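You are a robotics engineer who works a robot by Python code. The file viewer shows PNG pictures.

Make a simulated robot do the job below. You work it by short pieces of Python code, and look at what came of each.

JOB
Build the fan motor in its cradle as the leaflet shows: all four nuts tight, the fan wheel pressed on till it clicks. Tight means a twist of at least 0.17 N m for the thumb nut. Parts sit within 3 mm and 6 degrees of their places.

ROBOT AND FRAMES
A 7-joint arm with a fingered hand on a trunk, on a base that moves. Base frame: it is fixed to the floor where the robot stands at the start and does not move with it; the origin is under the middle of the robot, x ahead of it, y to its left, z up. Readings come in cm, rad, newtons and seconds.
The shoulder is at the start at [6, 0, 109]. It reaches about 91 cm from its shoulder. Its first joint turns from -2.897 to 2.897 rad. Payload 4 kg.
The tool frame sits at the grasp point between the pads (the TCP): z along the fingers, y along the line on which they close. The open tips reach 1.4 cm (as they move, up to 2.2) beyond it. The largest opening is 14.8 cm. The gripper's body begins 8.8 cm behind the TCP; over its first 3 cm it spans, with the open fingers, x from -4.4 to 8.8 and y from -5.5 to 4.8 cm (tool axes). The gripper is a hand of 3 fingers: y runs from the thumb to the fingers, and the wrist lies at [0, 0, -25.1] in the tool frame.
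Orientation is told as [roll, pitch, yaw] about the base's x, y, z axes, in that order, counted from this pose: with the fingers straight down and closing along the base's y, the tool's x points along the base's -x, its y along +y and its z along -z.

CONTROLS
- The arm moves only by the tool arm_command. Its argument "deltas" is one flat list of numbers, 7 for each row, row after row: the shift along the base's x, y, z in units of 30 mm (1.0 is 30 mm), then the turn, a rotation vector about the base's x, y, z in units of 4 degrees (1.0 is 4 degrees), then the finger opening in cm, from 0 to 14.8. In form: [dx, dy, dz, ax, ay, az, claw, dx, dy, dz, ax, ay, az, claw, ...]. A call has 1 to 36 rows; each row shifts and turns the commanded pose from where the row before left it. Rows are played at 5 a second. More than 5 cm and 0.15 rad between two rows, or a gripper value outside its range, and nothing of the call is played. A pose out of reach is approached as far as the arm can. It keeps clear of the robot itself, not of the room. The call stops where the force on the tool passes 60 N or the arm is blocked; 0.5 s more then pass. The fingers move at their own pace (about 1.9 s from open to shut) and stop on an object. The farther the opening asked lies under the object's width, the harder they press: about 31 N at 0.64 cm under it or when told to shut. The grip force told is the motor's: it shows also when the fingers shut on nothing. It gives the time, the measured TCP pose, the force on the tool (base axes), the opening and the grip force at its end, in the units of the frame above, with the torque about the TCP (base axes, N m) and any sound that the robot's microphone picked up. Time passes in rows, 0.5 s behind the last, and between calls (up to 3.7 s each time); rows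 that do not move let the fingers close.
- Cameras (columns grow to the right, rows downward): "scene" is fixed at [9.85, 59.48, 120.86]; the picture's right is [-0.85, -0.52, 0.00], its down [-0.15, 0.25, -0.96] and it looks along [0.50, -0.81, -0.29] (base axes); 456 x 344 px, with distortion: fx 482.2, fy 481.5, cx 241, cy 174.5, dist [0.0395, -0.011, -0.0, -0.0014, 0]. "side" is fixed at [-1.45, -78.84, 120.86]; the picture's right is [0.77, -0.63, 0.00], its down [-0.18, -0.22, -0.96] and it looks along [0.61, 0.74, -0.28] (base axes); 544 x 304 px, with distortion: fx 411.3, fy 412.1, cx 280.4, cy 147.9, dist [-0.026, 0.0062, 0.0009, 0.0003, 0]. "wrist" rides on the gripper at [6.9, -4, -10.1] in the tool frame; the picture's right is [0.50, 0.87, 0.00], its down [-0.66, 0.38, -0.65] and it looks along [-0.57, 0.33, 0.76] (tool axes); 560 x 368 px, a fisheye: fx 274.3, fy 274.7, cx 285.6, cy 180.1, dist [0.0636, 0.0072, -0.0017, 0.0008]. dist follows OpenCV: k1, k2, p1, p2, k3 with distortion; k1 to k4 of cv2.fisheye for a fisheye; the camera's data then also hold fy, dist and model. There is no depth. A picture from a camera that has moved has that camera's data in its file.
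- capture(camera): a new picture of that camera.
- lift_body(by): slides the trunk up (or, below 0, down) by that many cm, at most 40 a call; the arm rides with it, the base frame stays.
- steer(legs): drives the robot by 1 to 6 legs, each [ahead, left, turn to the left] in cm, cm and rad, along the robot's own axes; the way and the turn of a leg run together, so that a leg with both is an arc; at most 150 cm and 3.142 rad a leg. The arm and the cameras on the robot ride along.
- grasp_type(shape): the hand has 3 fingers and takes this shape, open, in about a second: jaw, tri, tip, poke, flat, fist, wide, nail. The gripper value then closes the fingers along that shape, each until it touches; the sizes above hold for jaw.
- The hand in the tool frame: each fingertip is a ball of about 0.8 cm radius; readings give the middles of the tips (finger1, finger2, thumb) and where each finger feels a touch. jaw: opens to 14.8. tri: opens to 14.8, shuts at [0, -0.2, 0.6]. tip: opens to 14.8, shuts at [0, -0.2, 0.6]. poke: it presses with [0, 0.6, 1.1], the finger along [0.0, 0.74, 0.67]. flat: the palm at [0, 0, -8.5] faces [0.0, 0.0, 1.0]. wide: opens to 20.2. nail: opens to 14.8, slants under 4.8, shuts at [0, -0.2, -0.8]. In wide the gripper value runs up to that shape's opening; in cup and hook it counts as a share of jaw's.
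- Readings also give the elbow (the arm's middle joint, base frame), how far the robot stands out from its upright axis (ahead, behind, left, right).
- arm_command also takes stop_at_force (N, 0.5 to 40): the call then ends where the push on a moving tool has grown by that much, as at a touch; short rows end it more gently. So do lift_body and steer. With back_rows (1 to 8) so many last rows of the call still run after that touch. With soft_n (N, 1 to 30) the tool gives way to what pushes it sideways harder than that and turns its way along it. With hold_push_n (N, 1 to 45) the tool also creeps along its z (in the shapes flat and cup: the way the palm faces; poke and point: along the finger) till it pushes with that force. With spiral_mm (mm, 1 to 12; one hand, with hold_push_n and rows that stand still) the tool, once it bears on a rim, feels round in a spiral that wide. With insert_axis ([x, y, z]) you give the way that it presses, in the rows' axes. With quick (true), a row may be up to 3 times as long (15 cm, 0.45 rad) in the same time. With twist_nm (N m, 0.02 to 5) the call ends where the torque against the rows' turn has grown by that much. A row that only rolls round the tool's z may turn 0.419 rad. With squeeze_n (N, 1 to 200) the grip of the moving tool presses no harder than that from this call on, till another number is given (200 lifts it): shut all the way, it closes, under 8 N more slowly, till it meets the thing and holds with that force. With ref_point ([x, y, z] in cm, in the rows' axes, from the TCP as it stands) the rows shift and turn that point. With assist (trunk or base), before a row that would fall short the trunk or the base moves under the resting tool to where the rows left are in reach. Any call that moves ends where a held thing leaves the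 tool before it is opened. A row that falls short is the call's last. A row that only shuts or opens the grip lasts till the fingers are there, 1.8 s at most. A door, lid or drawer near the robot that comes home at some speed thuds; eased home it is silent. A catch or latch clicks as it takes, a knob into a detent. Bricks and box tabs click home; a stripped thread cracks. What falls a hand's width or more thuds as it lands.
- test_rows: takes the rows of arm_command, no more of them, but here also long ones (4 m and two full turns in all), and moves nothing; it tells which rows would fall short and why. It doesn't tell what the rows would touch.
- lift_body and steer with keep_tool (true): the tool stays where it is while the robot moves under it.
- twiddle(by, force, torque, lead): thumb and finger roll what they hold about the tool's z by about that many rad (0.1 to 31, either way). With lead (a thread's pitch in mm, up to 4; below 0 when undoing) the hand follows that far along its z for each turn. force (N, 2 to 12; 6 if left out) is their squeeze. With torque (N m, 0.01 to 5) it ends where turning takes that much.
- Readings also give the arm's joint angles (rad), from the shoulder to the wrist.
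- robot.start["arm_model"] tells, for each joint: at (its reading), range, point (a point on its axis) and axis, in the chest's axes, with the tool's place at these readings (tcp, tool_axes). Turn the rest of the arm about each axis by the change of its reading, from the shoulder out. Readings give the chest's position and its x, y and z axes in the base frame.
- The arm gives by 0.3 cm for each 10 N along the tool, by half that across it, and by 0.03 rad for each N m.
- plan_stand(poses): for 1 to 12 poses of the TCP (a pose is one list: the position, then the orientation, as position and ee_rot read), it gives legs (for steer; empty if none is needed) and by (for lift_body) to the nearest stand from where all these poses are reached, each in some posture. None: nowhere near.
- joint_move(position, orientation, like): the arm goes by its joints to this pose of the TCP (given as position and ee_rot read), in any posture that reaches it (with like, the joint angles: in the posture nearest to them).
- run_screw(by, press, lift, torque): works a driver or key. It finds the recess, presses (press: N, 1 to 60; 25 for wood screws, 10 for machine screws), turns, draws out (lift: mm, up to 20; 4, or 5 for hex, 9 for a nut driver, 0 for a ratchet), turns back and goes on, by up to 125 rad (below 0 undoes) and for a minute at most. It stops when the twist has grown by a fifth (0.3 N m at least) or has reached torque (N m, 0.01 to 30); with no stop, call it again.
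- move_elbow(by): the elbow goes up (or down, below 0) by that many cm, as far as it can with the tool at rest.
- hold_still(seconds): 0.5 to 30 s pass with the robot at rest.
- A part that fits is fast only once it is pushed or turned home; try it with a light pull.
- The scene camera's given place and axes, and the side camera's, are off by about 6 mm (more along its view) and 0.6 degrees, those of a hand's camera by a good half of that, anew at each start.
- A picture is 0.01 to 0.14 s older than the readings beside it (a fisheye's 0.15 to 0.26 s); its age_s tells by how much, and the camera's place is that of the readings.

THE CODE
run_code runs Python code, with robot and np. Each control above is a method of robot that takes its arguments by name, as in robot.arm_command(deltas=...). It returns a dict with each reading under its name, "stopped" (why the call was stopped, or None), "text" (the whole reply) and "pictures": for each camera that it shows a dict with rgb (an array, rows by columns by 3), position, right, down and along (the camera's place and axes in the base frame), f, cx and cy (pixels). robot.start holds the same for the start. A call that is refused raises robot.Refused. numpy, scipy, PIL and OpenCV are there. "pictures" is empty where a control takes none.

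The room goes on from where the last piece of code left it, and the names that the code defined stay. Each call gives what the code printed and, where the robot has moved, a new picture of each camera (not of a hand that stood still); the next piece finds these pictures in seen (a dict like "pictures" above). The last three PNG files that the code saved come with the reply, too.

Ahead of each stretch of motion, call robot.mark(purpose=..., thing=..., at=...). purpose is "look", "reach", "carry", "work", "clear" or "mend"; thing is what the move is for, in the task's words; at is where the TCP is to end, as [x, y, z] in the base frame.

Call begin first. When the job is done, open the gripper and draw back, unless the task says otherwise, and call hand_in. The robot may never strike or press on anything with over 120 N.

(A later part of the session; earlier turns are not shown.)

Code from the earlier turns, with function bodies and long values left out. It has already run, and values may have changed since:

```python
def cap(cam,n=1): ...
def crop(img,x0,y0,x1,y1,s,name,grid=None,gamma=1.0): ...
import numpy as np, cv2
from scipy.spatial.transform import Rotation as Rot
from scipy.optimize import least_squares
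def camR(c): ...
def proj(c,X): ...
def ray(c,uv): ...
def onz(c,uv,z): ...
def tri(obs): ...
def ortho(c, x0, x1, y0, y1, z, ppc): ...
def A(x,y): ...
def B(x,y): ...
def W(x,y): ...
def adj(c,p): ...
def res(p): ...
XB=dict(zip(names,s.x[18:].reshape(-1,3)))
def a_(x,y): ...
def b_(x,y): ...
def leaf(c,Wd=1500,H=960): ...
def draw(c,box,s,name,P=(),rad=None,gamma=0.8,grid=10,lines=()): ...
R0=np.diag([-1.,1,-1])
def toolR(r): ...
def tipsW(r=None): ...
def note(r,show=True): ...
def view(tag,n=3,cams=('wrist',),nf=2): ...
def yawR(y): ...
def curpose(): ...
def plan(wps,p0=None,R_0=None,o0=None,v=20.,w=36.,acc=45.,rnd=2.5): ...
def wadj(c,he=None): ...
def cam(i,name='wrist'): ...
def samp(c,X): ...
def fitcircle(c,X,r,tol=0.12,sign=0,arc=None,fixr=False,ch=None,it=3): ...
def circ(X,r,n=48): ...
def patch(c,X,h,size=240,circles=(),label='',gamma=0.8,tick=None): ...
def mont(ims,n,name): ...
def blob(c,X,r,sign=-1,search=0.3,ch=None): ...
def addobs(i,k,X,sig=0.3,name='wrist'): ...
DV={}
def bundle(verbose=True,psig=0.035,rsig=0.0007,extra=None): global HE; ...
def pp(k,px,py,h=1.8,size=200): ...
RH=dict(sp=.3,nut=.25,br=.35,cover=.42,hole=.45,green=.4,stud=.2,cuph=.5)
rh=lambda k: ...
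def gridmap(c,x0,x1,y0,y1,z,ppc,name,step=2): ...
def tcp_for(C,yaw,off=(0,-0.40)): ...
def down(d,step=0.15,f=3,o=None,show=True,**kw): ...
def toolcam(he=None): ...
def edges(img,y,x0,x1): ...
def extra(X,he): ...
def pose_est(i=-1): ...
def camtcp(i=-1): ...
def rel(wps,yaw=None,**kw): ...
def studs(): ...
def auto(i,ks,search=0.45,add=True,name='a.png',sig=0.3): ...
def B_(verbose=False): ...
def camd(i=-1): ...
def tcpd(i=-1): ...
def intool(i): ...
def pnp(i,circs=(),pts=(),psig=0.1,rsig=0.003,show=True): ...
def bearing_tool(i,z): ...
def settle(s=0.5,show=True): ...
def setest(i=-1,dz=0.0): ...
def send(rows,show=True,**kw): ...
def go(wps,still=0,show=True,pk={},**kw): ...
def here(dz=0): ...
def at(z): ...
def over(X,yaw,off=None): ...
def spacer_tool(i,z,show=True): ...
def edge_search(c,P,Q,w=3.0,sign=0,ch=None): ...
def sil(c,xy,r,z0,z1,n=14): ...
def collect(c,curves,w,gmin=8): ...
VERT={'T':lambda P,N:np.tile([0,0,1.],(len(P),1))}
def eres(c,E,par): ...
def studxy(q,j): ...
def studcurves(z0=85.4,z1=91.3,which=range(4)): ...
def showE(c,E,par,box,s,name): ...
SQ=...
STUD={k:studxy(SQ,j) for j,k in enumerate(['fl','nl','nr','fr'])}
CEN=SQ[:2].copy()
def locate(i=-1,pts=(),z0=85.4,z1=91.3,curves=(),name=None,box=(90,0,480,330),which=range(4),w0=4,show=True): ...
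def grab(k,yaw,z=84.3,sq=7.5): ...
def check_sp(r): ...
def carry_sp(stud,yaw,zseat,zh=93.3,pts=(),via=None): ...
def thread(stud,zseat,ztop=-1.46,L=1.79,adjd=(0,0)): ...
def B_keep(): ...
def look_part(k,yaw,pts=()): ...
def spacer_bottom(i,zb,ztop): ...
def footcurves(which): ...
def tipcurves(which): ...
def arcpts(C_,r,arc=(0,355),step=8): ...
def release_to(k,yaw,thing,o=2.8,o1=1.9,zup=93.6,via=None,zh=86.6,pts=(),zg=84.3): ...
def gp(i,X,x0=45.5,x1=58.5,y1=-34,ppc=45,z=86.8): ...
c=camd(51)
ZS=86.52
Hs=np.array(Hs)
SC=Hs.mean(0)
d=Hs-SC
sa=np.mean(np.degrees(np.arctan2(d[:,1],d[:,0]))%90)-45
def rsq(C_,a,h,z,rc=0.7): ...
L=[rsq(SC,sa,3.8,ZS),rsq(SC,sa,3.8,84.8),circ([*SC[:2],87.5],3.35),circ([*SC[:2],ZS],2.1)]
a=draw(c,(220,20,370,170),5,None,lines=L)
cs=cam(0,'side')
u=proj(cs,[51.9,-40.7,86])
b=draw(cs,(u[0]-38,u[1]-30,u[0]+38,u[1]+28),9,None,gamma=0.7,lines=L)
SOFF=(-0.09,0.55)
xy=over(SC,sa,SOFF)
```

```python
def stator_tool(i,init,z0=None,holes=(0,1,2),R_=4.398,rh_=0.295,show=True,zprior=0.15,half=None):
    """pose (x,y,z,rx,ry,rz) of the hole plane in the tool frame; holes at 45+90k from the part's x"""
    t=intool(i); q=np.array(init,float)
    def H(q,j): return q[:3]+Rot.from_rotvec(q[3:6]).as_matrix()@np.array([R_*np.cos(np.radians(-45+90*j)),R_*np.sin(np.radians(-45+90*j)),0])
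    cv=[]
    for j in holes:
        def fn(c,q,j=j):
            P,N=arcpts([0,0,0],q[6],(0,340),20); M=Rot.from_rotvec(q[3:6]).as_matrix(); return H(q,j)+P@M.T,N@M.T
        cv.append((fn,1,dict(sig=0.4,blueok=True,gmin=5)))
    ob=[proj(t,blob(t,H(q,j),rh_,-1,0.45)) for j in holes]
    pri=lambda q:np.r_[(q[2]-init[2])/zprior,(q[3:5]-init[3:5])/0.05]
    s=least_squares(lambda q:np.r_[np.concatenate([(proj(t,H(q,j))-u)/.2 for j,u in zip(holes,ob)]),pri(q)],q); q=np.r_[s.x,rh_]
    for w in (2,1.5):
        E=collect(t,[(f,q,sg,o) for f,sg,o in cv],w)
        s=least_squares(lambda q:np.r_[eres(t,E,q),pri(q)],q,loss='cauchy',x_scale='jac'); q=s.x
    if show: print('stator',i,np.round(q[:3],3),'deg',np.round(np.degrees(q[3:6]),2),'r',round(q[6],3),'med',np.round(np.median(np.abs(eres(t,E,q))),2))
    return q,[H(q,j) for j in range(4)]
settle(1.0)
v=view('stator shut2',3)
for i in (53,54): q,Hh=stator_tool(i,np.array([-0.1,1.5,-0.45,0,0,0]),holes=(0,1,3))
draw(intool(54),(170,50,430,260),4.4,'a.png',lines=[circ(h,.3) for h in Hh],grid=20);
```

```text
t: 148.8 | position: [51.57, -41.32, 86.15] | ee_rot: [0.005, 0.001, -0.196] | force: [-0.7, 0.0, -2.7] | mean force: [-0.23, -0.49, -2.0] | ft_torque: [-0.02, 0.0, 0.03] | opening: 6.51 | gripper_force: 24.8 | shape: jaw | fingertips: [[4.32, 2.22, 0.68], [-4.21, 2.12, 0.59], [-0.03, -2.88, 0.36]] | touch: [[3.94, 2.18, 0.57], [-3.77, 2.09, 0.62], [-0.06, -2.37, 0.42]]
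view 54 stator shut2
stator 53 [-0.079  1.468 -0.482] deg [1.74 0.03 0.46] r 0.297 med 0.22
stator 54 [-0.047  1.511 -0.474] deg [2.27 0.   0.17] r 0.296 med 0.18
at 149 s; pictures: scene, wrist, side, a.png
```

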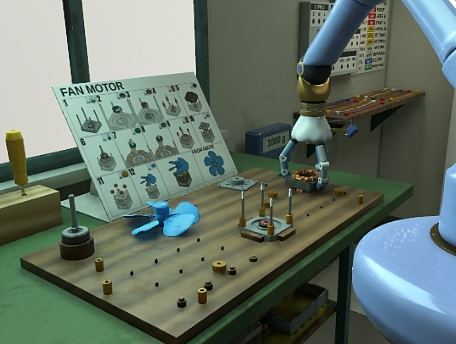

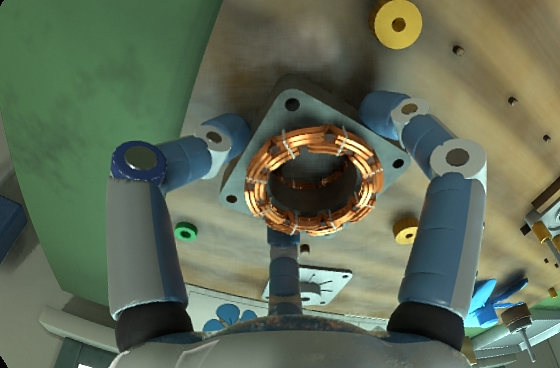

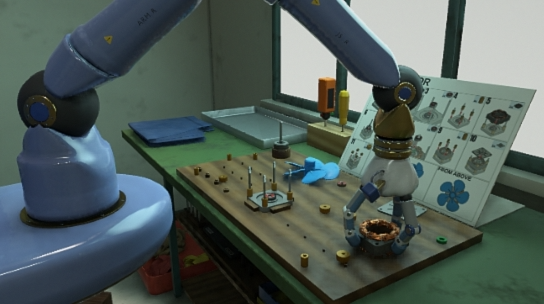

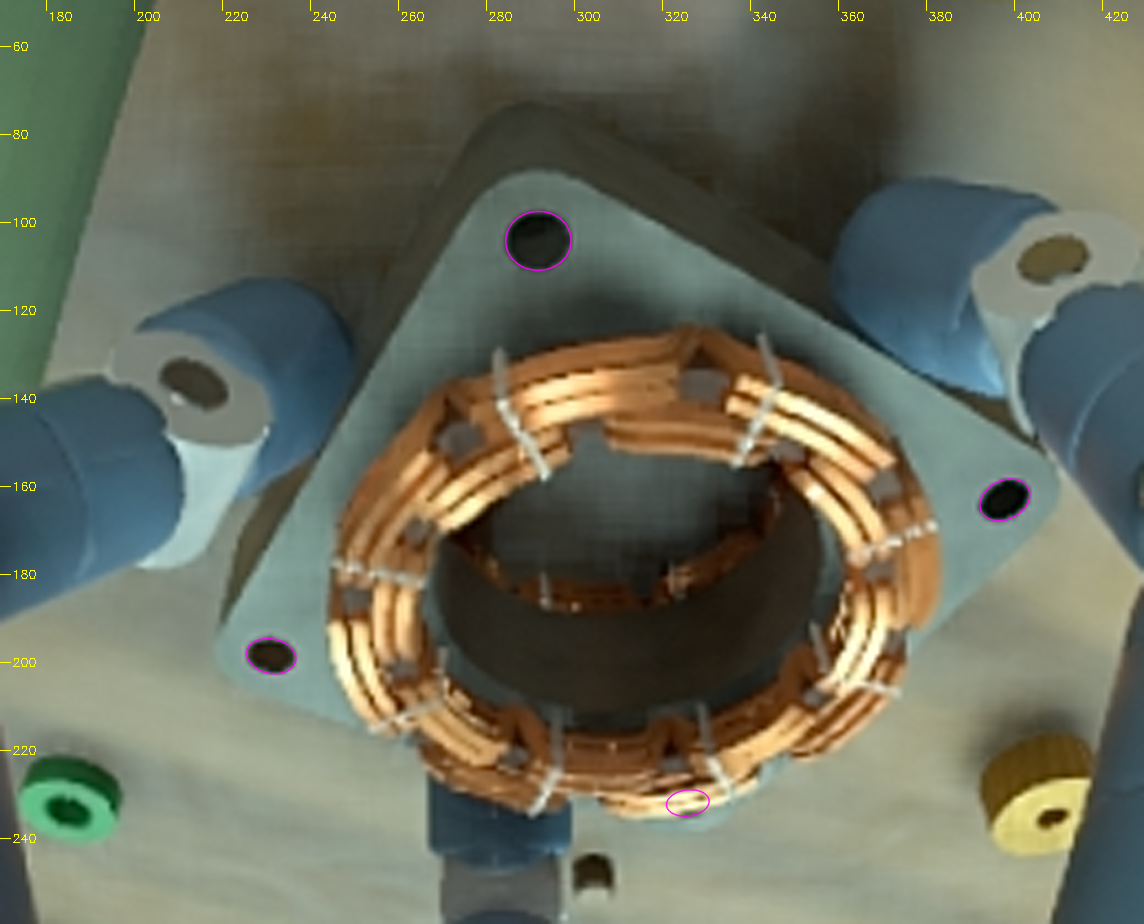

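```python
robot.mark(purpose='carry',thing='stator',at=[48.4,-14.9,88.1])
r=send([[0,0,.5/3,0,0,0,0],[0,0,.8/3,0,0,0,0],[0,0,.7/3,0,0,0,0]]); settle(0.8)
v=view('stator lifted',3)
q,Hh=stator_tool(-1,q[:6],holes=(0,1,3))
draw(intool(-1),(170,50,430,260),4.4,'a.png',lines=[circ(h,.3) for h in Hh],grid=20);
```

```text
t: 149.9 | position: [51.86, -41.2, 88.17] | ee_rot: [0.003, 0.001, -0.196] | force: [-0.2, -0.8, -5.4] | ft_torque: [-0.14, -0.02, -0.02] | opening: 6.5 | gripper_force: 24.9 | shape: jaw | fingertips: [[4.3, 2.43, 0.56], [-4.22, 2.3, 0.62], [-0.03, -2.88, 0.36]] | touch: [[3.78, 2.26, 0.58], [-3.84, 2.27, 0.59], [0.04, -2.43, 0.35]] | joints allow a turn about the tool's z of: [5.76, -1.571]
t: 150.7 | position: [51.86, -41.2, 88.17] | ee_rot: [0.003, 0.001, -0.196] | force: [0.7, -0.3, -6.3] | mean force: [0.01, -0.14, -5.8] | ft_torque: [-0.11, 0.04, 0.04] | opening: 6.4 | gripper_force: 24.7 | shape: jaw | fingertips: [[4.3, 2.43, 0.56], [-4.22, 2.3, 0.62], [-0.03, -2.88, 0.36]] | touch: [[3.94, 2.31, 0.63], [-3.74, 2.29, 0.57], [-0.01, -2.29, 0.55]]
view 55 stator lifted
stator -1 [-0.064  1.579 -0.435] deg [ 1.85 -0.19  0.37] r 0.293 med 0.23
at 151 s; pictures: scene, wrist, side, a.png
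```

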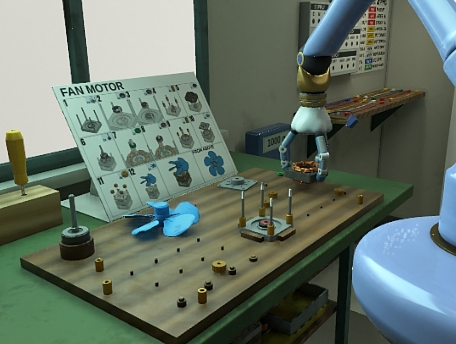

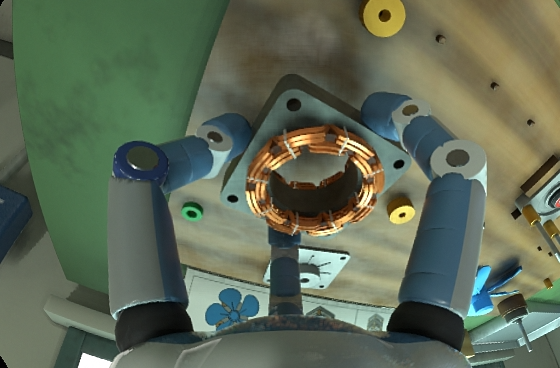

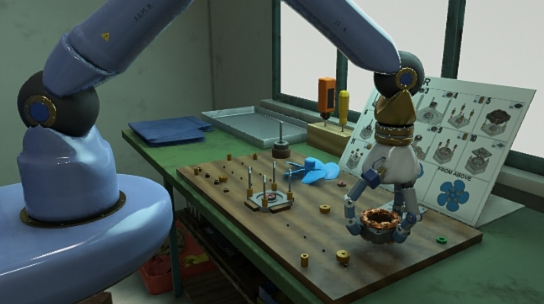

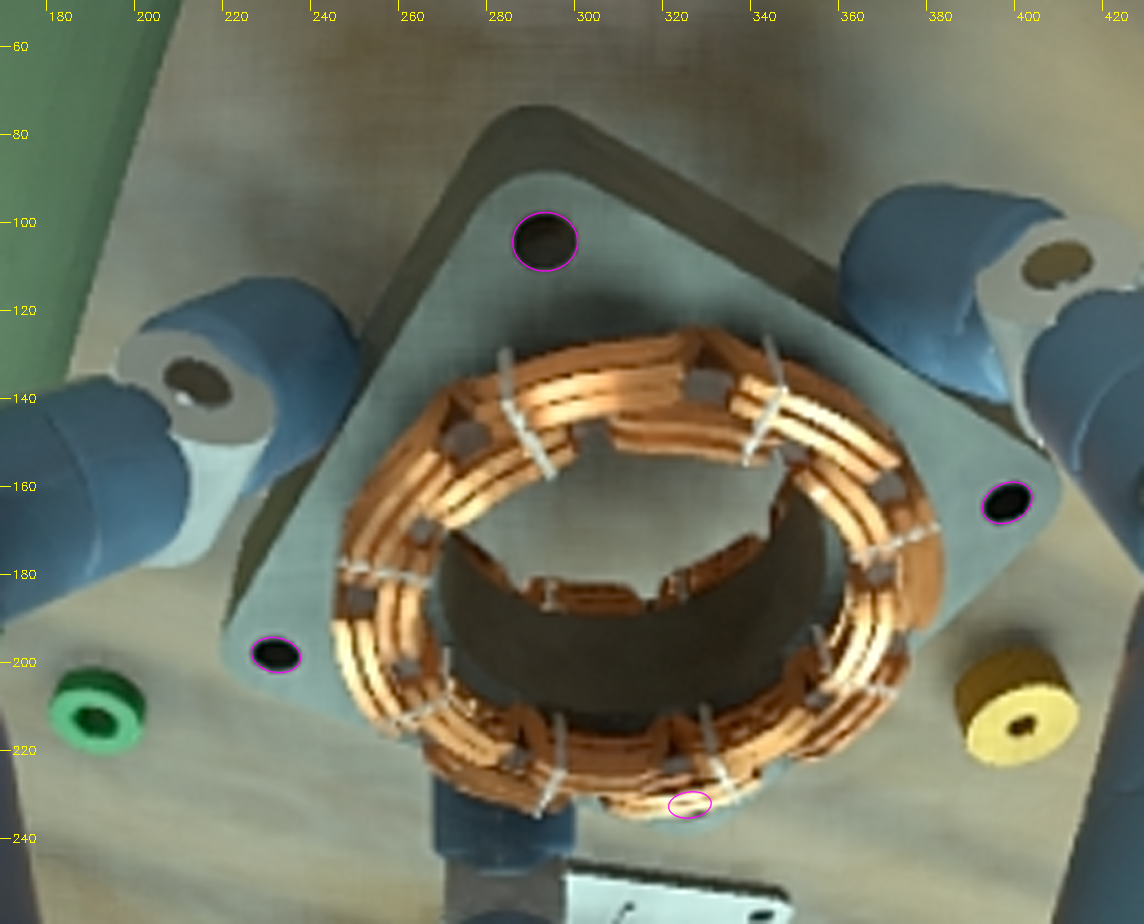

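```python
def tool_for(q,C_,yaw):
    Rt=yawR(yaw).as_matrix()@R0@Rot.from_rotvec(q[3:6]).as_matrix().T
    return np.asarray(C_,float)-Rt@q[:3],Rot.from_matrix(Rt@R0)
YS=SQ[2]-45
locate(-1,['nut3','green'],which=()); setest()
p1,Rt=tool_for(q,[*CEN,95.8],YS); p2,_=tool_for(q,[*CEN,94.4],YS); print(p1,Rt.as_euler('xyz',degrees=True))
p=here()
r=go([dict(p=[p[0],p[1],92],v=10),dict(p=[50.6,-33,95.6],v=16,rnd=3),dict(p=p1,R=Rt,v=16,rnd=1),dict(p=p2,v=5)],still=3)
v=view('stator over studs',4,('wrist','scene','side'),3)
q,Hh=stator_tool(-1,q[:6],holes=(0,1,3))
c=cam(-1)
draw(c,(120,0,480,280),3.6,'a.png',lines=[np.array([[*STUD[k],z] for z in np.linspace(85,91.8,10)]) for k in STUD],grid=20);
ims=[]
for n,h in (('scene',45),('side',45)):
    c=cam(-1,n); u=proj(c,[*CEN,91]); ims.append(draw(c,(u[0]-h,u[1]-h,u[0]+h,u[1]+h),7.5,None))
mont(ims,2,'b.png')
```

```text
locate 55 [ 0.031 -0.137  0.039 -0.002 -0.002 -0.   ] n 0 med None [array([-0. , -0.1]), array([-0.1,  0.1])] tcp [ 51.715 -41.351  88.255] tilt [-0.002  0.003]
[ 48.303 -15.007  95.315] [ 1.851  0.185 -5.845]
t: 154.2 | position: [48.43, -14.83, 93.93] | ee_rot: [0.032, 0.006, -0.107] | force: [0.8, -0.4, -5.7] | mean force: [0.09, -0.17, -5.8] | ft_torque: [-0.07, 0.01, 0.01] | opening: 6.42 | gripper_force: 25.4 | shape: jaw | fingertips: [[4.28, 2.4, 0.57], [-4.22, 2.3, 0.62], [0.05, -2.86, 0.55]] | touch: [[3.74, 2.36, 0.62], [-3.79, 2.2, 0.65], [-0.02, -2.31, 0.51]] | joints allow a turn about the tool's z of: [5.585, -2.269]
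rows 17 err [0.13 0.18 0.02] rot err deg [-0.    0.16 -0.29]
view 56 stator over studs
stator -1 [-0.083  1.634 -0.415] deg [ 1.22 -0.13  0.79] r 0.294 med 0.27
at 154 s; pictures: scene, wrist, side, a.png, b.png
```

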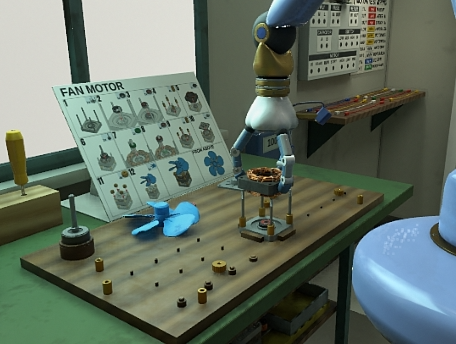

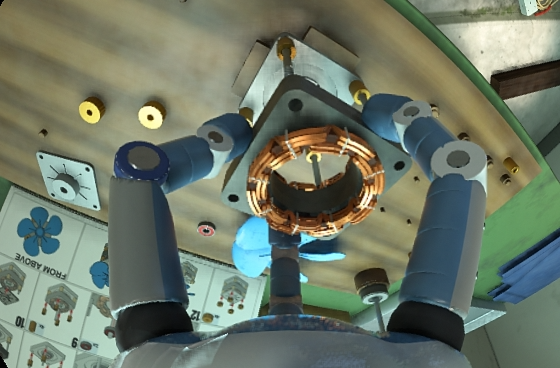

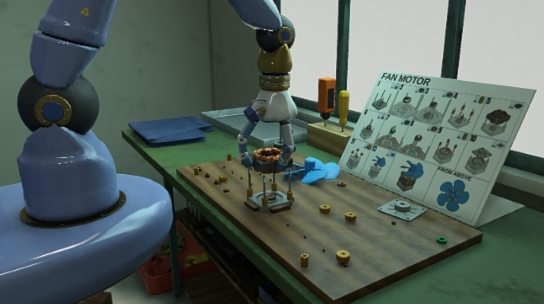

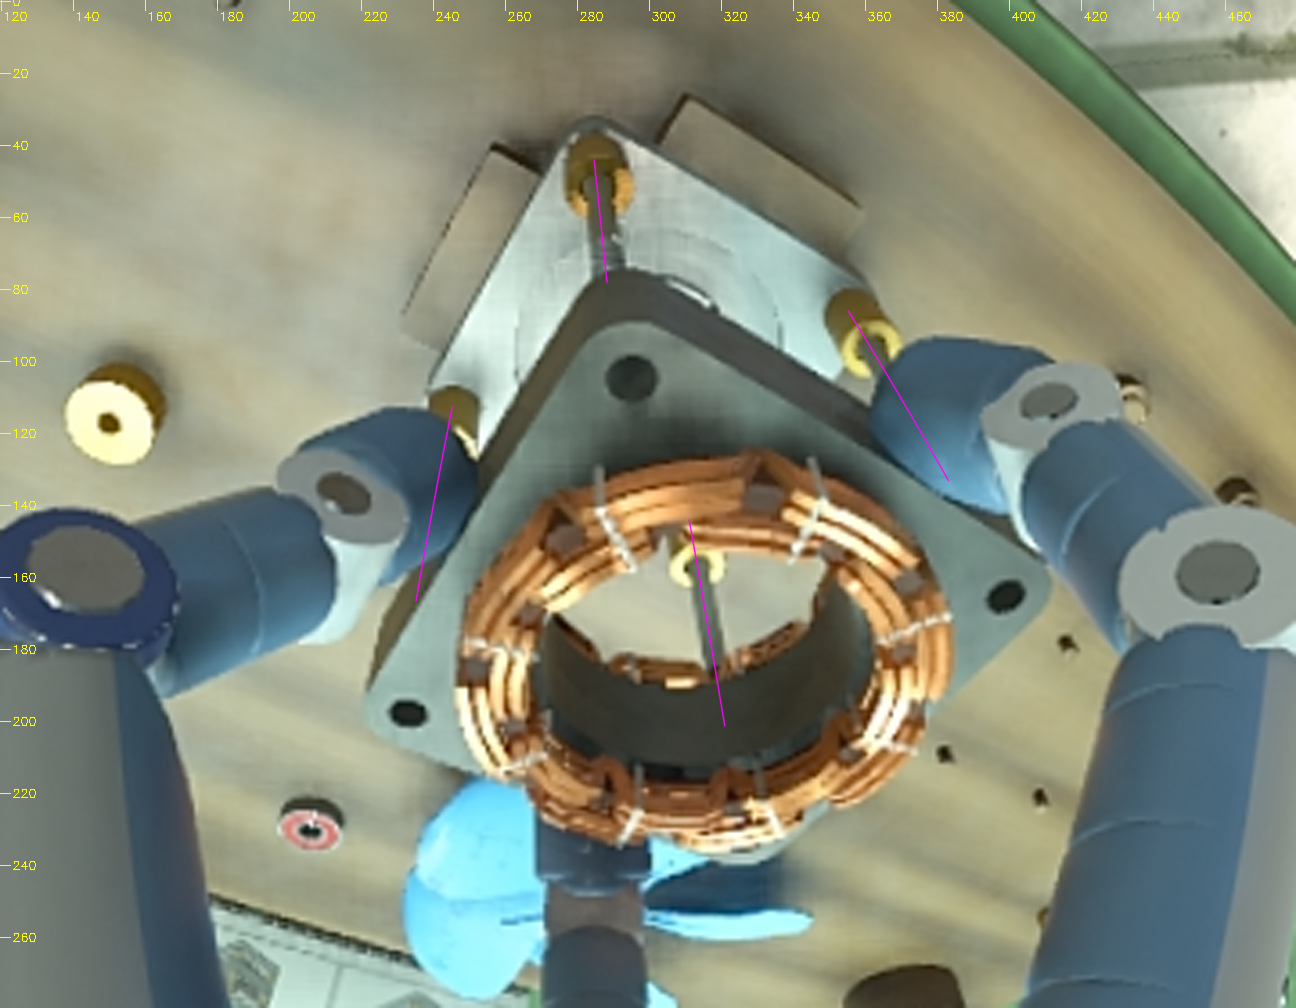

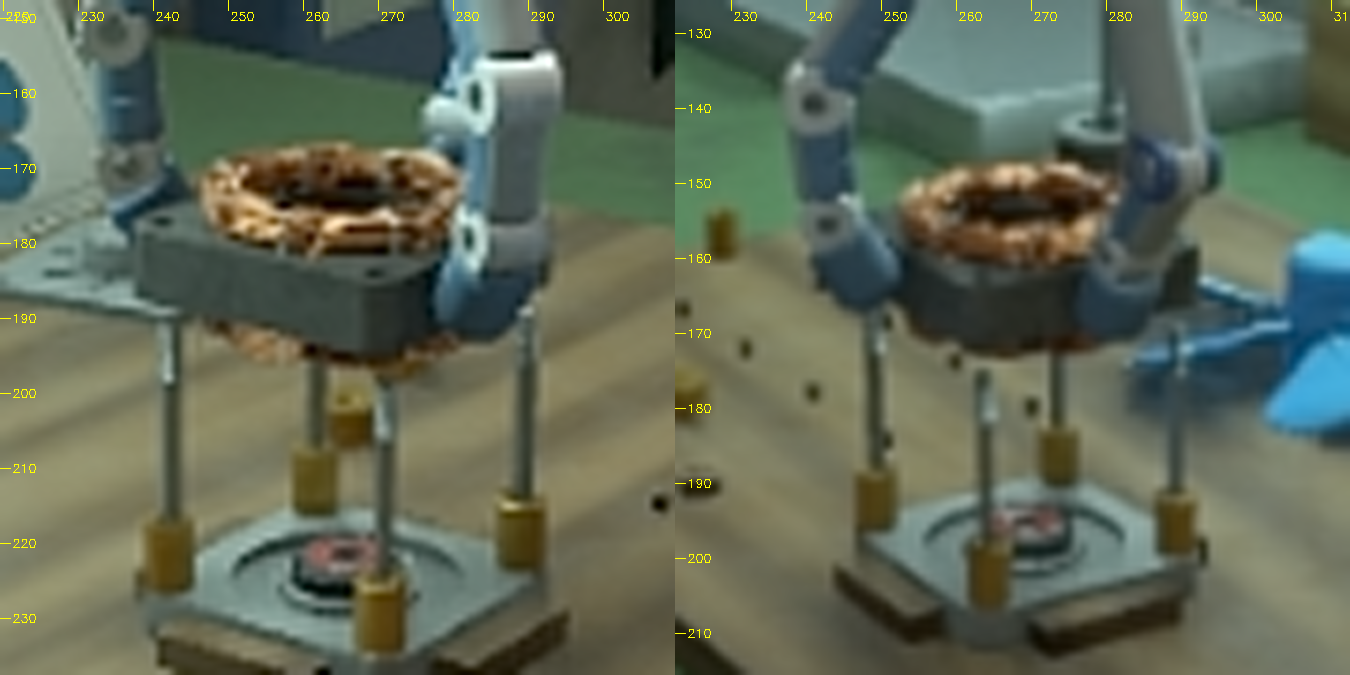

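```python
def sidecurve(k,z,h=3.8,t0=-2.6,t1=2.6,n=16,sign=0,sig=0.6):
    def fn(c,q):
        a=np.radians(q[2]-45+90*k); nn=np.array([np.cos(a),np.sin(a),0]); tt=np.array([-nn[1],nn[0],0])
        return np.array([q[0],q[1],z])+nn*h+np.linspace(t0,t1,n)[:,None]*tt,np.tile(nn,(n,1))
    return (fn,None,sign,dict(sig=sig))
for i in (25,36,41):
    c=camd(i); out=[]
    for k in range(4):
        f,_,sg,o=sidecurve(k,85.06); (fn,uv,nn,m,_),=collect(c,[(f,SQ,sg,o)],2)
        if m.sum()>5: P,N=f(c,SQ); out.append(np.round(np.median(((onz(c,uv,85.06)-P)*N).sum(1)[m]),3))
    print(i,out)
cv=[((lambda c,q:sil(c,studxy(q,2),q[4],87.6,90.8,12)),None,0,dict(VERT,sig=0.6)),((lambda c,q:sil(c,studxy(q,0),q[4],87.6,89.6,8)),None,0,dict(VERT,sig=0.6))]
locate(56,['nut2','nut3','br2','cover','sp3'],which=(),curves=cv,name='a.png',box=(20,0,540,300))
def part_world(i,q):
    p,R=tcpd(i); Rw=R@Rot.from_rotvec(q[3:6]).as_matrix()@R0; return p+R@q[:3],Rot.from_matrix(Rw)
def report(i,q,thick):
    P,Rw=part_world(i,q); B=P+Rw.as_matrix()@[0,0,-thick]; e=Rw.as_euler('xyz',degrees=True)
    print('part',P,'foot off',B[:2]-CEN,'tilt',e[:2],'yaw err',(e[2]-YS+45)%90-45); return P,B,Rw
report(56,q,1.72)
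locate(56,['nut2','nut3','br2','cover'],which=(),curves=cv+[sidecurve(2,85.06,sign=-1),sidecurve(3,85.06,sign=-1)],name='a.png',box=(20,0,540,300))
report(56,q,1.72);
```

```text
25 [np.float64(-0.073), np.float64(-0.012), np.float64(0.071), np.float64(0.004)]
36 [np.float64(0.004), np.float64(0.032), np.float64(0.021), np.float64(0.003)]
41 [np.float64(-0.042), np.float64(-0.047), np.float64(0.021), np.float64(0.016)]
locate 56 [-0.049 -0.059  0.037 -0.001 -0.     0.001] n 40 med 0.33 [array([-0. , -0.1]), array([0.1, 0.1]), array([-0.,  0.]), array([-0. ,  0.1]), array([ 0.6, -0.2])] tcp [ 48.403 -14.888  93.813] tilt [-0.002  0.032]
part [ 48.662 -13.286  94.279] foot off [0.132 0.19 ] tilt [0.577 0.167] yaw err -0.7292432060138481
locate 56 [-0.018 -0.044  0.049 -0.     0.    -0.   ] n 72 med 0.19 [array([-0.1, -0.3]), array([-0., -0.]), array([ 0.1, -0.1]), array([-0. ,  0.2])] tcp [ 48.434 -14.874  93.824] tilt [-0.002  0.032]
part [ 48.695 -13.273  94.291] foot off [0.165 0.204] tilt [0.613 0.199] yaw err -0.8025127457778751
at 154 s; pictures: a.png
```

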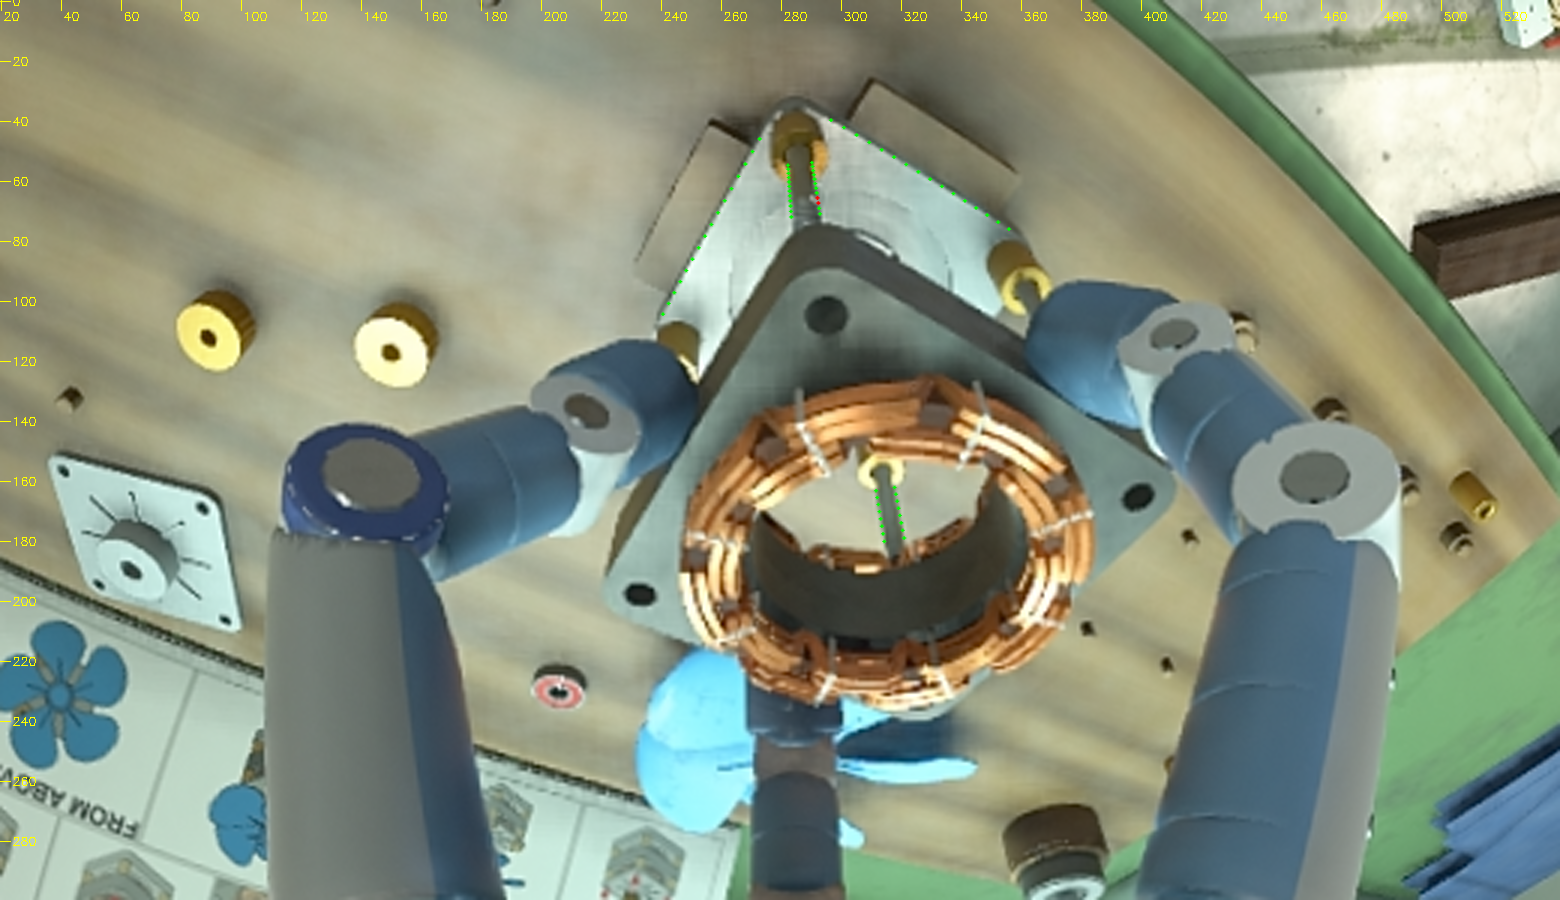

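```python
CVS=cv
def correct(i,q,ztop,o=0,n=2,gain=1.0):
    p,R=tcpd(i); pt,Rt=tool_for(q,[*CEN,ztop],YS)
    d=pt-p; w=np.degrees((Rt*Rot.from_matrix(R@R0).inv()).as_rotvec()); print('shift',d,'turn',w)
    return [[*(d/n/3),*(w/n/4),o]]*n
DV[56]=DV[56]*1.0
rows=correct(56,q,93.85); rows[0]=list(rows[0]); rows[1]=list(rows[1])
r=send(rows); settle()
v=view('stator near',4)
q,Hh=stator_tool(-1,q[:6],holes=(0,1,3))
locate(-1,['nut2','nut3','br2','cover'],which=(),curves=cv+[sidecurve(2,85.06,sign=-1),sidecurve(3,85.06,sign=-1)],name='a.png',box=(20,0,540,300))
report(-1,q,1.72);
```

```text
shift [-0.145 -0.194 -0.424] turn [-0.632 -0.127  0.804]
t: 155.2 | position: [48.22, -15.09, 93.5] | ee_rot: [0.025, -0.004, -0.091] | force: [0.4, 0.3, -5.6] | ft_torque: [-0.1, 0.01, 0.01] | opening: 6.43 | gripper_force: 25.1 | shape: jaw | fingertips: [[4.28, 2.4, 0.57], [-4.22, 2.3, 0.62], [0.05, -2.86, 0.55]] | touch: [[3.82, 2.38, 0.52], [-3.81, 2.17, 0.57], [-0.05, -2.33, 0.44]] | joints allow a turn about the tool's z of: [5.585, -2.269]
t: 155.7 | position: [48.22, -15.09, 93.5] | ee_rot: [0.025, -0.004, -0.091] | force: [-0.7, 0.3, -5.6] | mean force: [-0.12, -0.11, -5.48] | ft_torque: [-0.09, 0.01, 0.03] | opening: 6.43 | gripper_force: 24.8 | shape: jaw | fingertips: [[4.28, 2.4, 0.57], [-4.22, 2.3, 0.62], [0.05, -2.86, 0.55]] | touch: [[3.82, 2.32, 0.62], [-3.82, 2.19, 0.62], [0.04, -2.4, 0.52]]
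view 57 stator near
stator -1 [-0.084  1.63  -0.416] deg [ 1.34 -0.17  0.84] r 0.293 med 0.22
locate 57 [-0.116 -0.041  0.109 -0.001 -0.001  0.   ] n 69 med 0.23 [array([-0.1, -0.3]), array([-0.1, -0.1]), array([ 0., -0.]), array([-0.1,  0.2])] tcp [ 48.269 -15.146  93.458] tilt [0.006 0.022]
part [ 48.501 -13.54   93.911] foot off [-0.014 -0.084] tilt [-0.019 -0.365] yaw err 0.055671642525140896
at 156 s; pictures: scene, wrist, side, a.png
```

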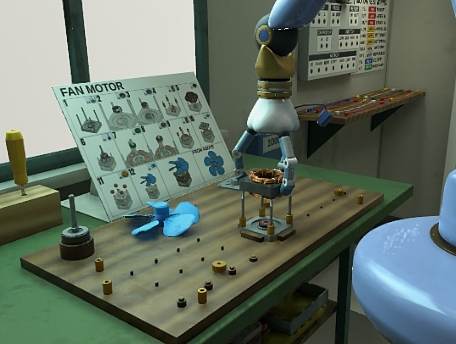

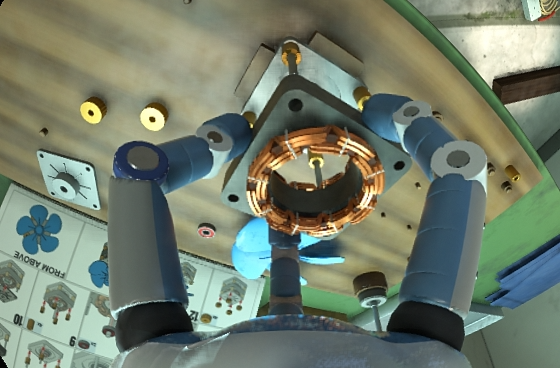

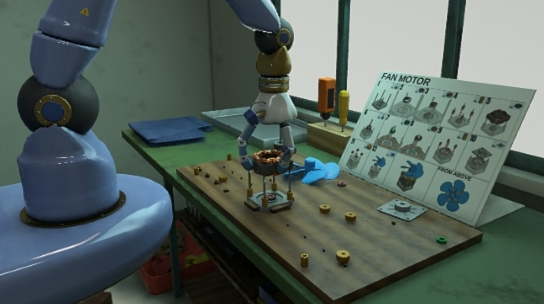

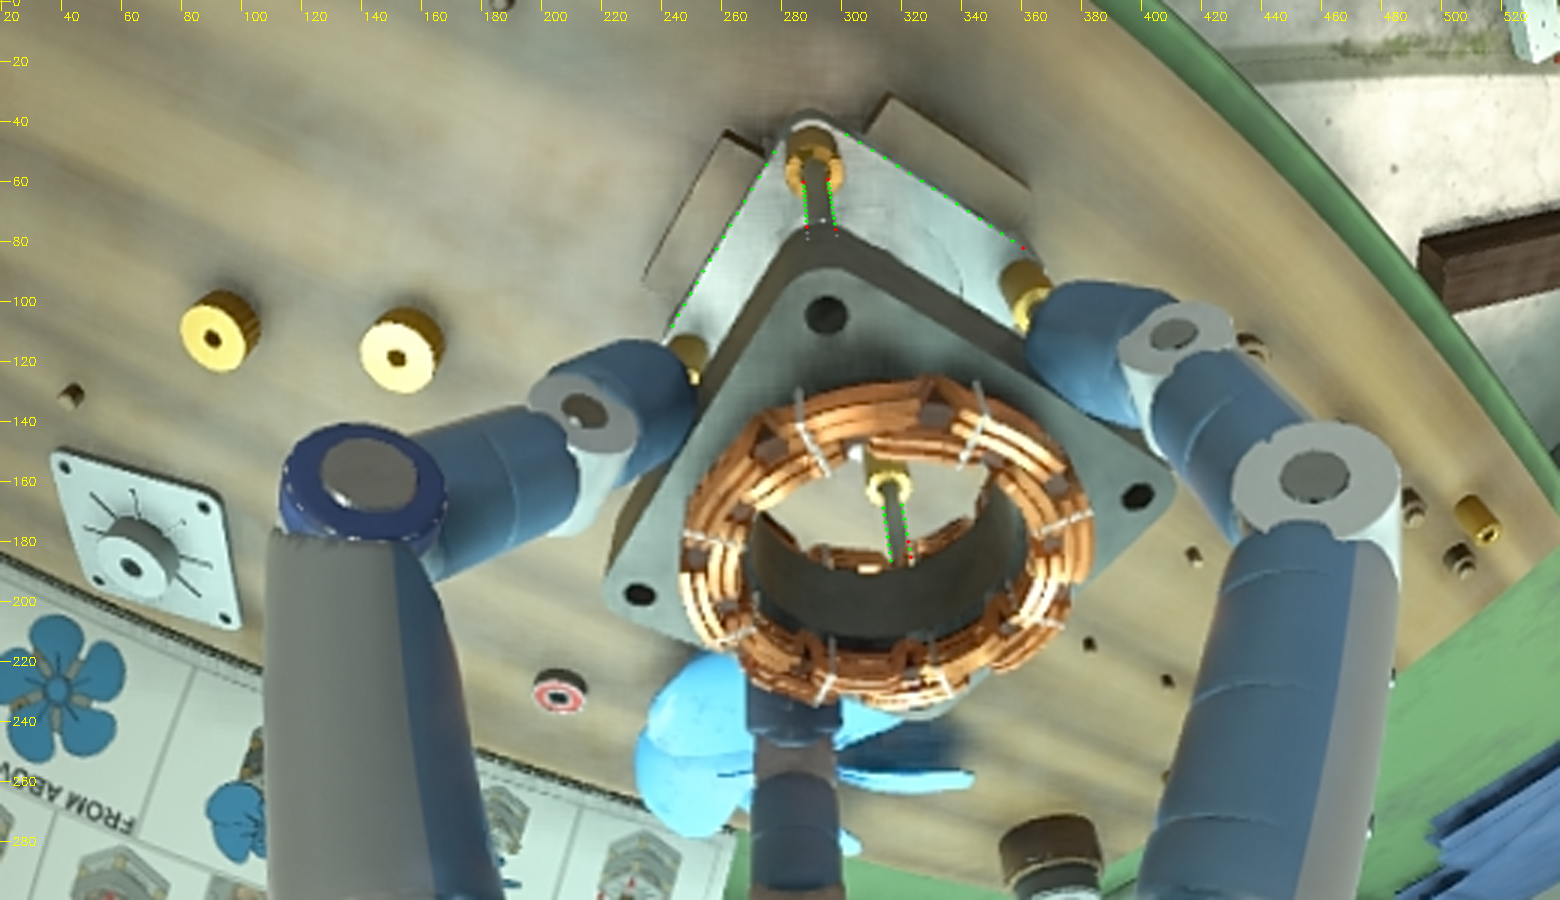

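```python
rows=[[0.01/3,0.04/3,-.15/3,0,0,0,0]]+[[0,0,-.15/3,0,0,0,0]]*5+[[0,0,-.25/3,0,0,0,0]]*3+[[0]*7]*2
r=send(rows,stop_at_force=4)
v=view('stator entering',3)
q,Hh=stator_tool(-1,q[:6],holes=(0,1,3))
locate(-1,['nut2','nut3','br2','cover'],which=(),curves=cv[1:]+[sidecurve(2,85.06,sign=-1),sidecurve(3,85.06,sign=-1)],name='a.png',box=(120,0,500,280))
report(-1,q,1.72);
```

```text
t: 158.1 | position: [48.21, -15.07, 91.86] | ee_rot: [0.025, -0.004, -0.091] | force: [-1.1, -0.3, -6.0] | mean force: [0.55, -0.14, -5.6] | ft_torque: [-0.09, -0.01, 0.05] | opening: 6.32 | gripper_force: 24.8 | shape: jaw | fingertips: [[4.28, 2.4, 0.57], [-4.22, 2.3, 0.62], [0.05, -2.86, 0.55]] | touch: [[3.78, 2.43, 0.5], [-3.77, 2.13, 0.55], [0.03, -2.36, 0.54]] | joints allow a turn about the tool's z of: [5.585, -2.269]
view 58 stator entering
stator -1 [-0.085  1.621 -0.421] deg [1.25 0.52 0.75] r 0.285 med 0.43
locate 58 [ 0.059  0.122  0.02  -0.    -0.    -0.001] n 37 med 0.18 [array([-0.3, -0.4]), array([-0. , -0.1]), array([ 0.2, -0.1]), array([-0. ,  0.1])] tcp [ 48.281 -15.104  91.776] tilt [0.006 0.024]
part [ 48.515 -13.508  92.237] foot off [-0.021 -0.046] tilt [0.139 0.313] yaw err 0.11321165805876632
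at 158 s; pictures: scene, wrist, side, a.png
```

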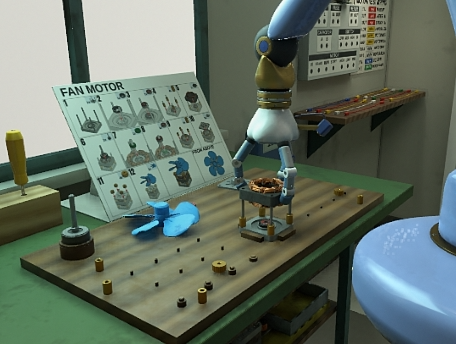

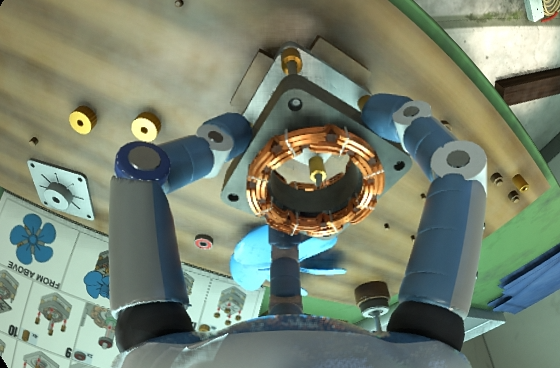

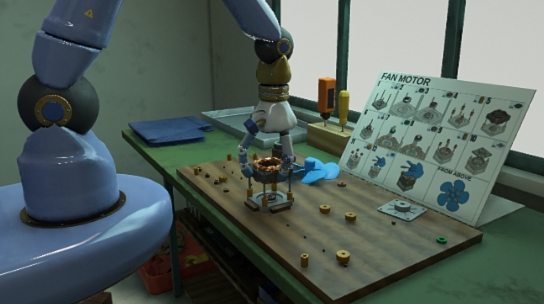

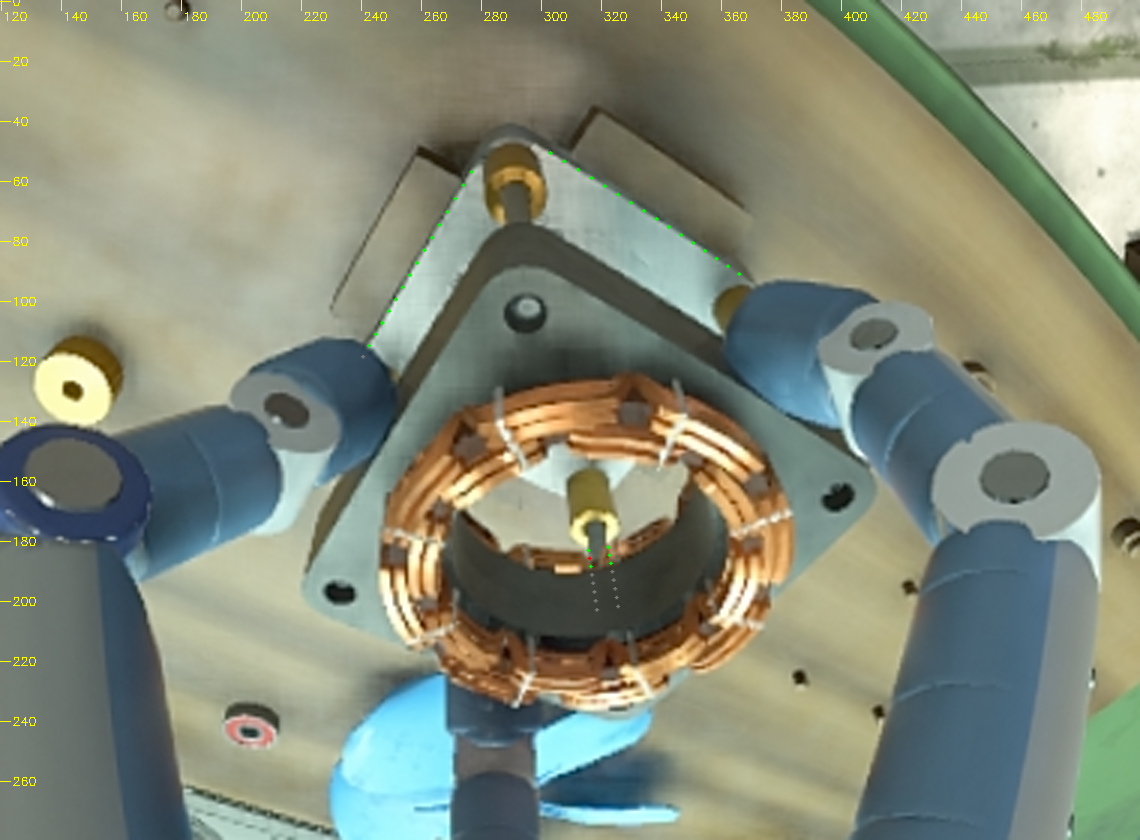

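```python
rows=[[0,0.02/3,-.45/3,0,0,0,0]]+[[0,0,-.45/3,0,0,0,0]]*6+[[0,0,-.2/3,0,0,0,0]]+[[0,0,-.12/3,0,0,0,0]]*7
r=send(rows,stop_at_force=6)
v=view('stator seated',3,('wrist','scene','side'),3)
locate(-1,['nut2','nut3','br2','cover'],which=(),curves=[((lambda c,q,j=j:sil(c,studxy(q,j),q[4],89.3,91.4,10)),None,0,dict(VERT,sig=0.6)) for j in (1,2,3)],name='a.png',box=(120,0,500,280))
report(-1,q,1.72);
ims=[]
for i,n,h in ((0,'scene',45),(0,'side',28)):
    c=cam(i,n); u=proj(c,[71.35,10.55,88.5]); ims.append(draw(c,(u[0]-h,u[1]-h,u[0]+h,u[1]+h),340/h,None,grid=5,gamma=0.7))
mont(ims,2,'b.png')
ims=[]
for i in (0,1,2,25,36,56):
    c=camd(i); u=proj(c,[71.35,10.55,89]); h=40; ims.append(draw(c,(u[0]-h,u[1]-h,u[0]+h,u[1]+h),5.5,None,grid=10,gamma=0.7))
mont(ims,3,'c.png')
```

```text
t: 161.6 | position: [48.26, -15.08, 88.15] | ee_rot: [0.025, -0.002, -0.091] | force: [-0.1, 0.0, -3.0] | ft_torque: [-0.04, 0.02, 0.02] | opening: 6.09 | gripper_force: 24.9 | shape: jaw | fingertips: [[4.08, 2.41, 0.54], [-4.03, 2.19, 0.43], [0.03, -2.84, 0.51]] | touch: [[3.82, 2.27, 0.5], [-3.74, 2.2, 0.45], [0.01, -2.34, 0.53]] | joints allow a turn about the tool's z of: [5.585, -2.269] | stopped in row 15: the force on the tool changed by as much as was asked; the commanded pose now lies on the row's line, as far along as the tool got
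view 59 stator seated
locate 59 [-0.049 -0.078 -0.047  0.001 -0.    -0.001] n 56 med 0.24 [array([7.3, 3.9]), array([ 0.1, -0.1]), array([0.1, 0. ]), array([-0. ,  0.1])] tcp [ 48.336 -15.045  88.117] tilt [0.005 0.025]
part [ 48.568 -13.45   88.58 ] foot off [0.031 0.016] tilt [0.224 0.384] yaw err 0.20778895189212676
at 162 s; pictures: scene, wrist, side, a.png, b.png, c.png
```

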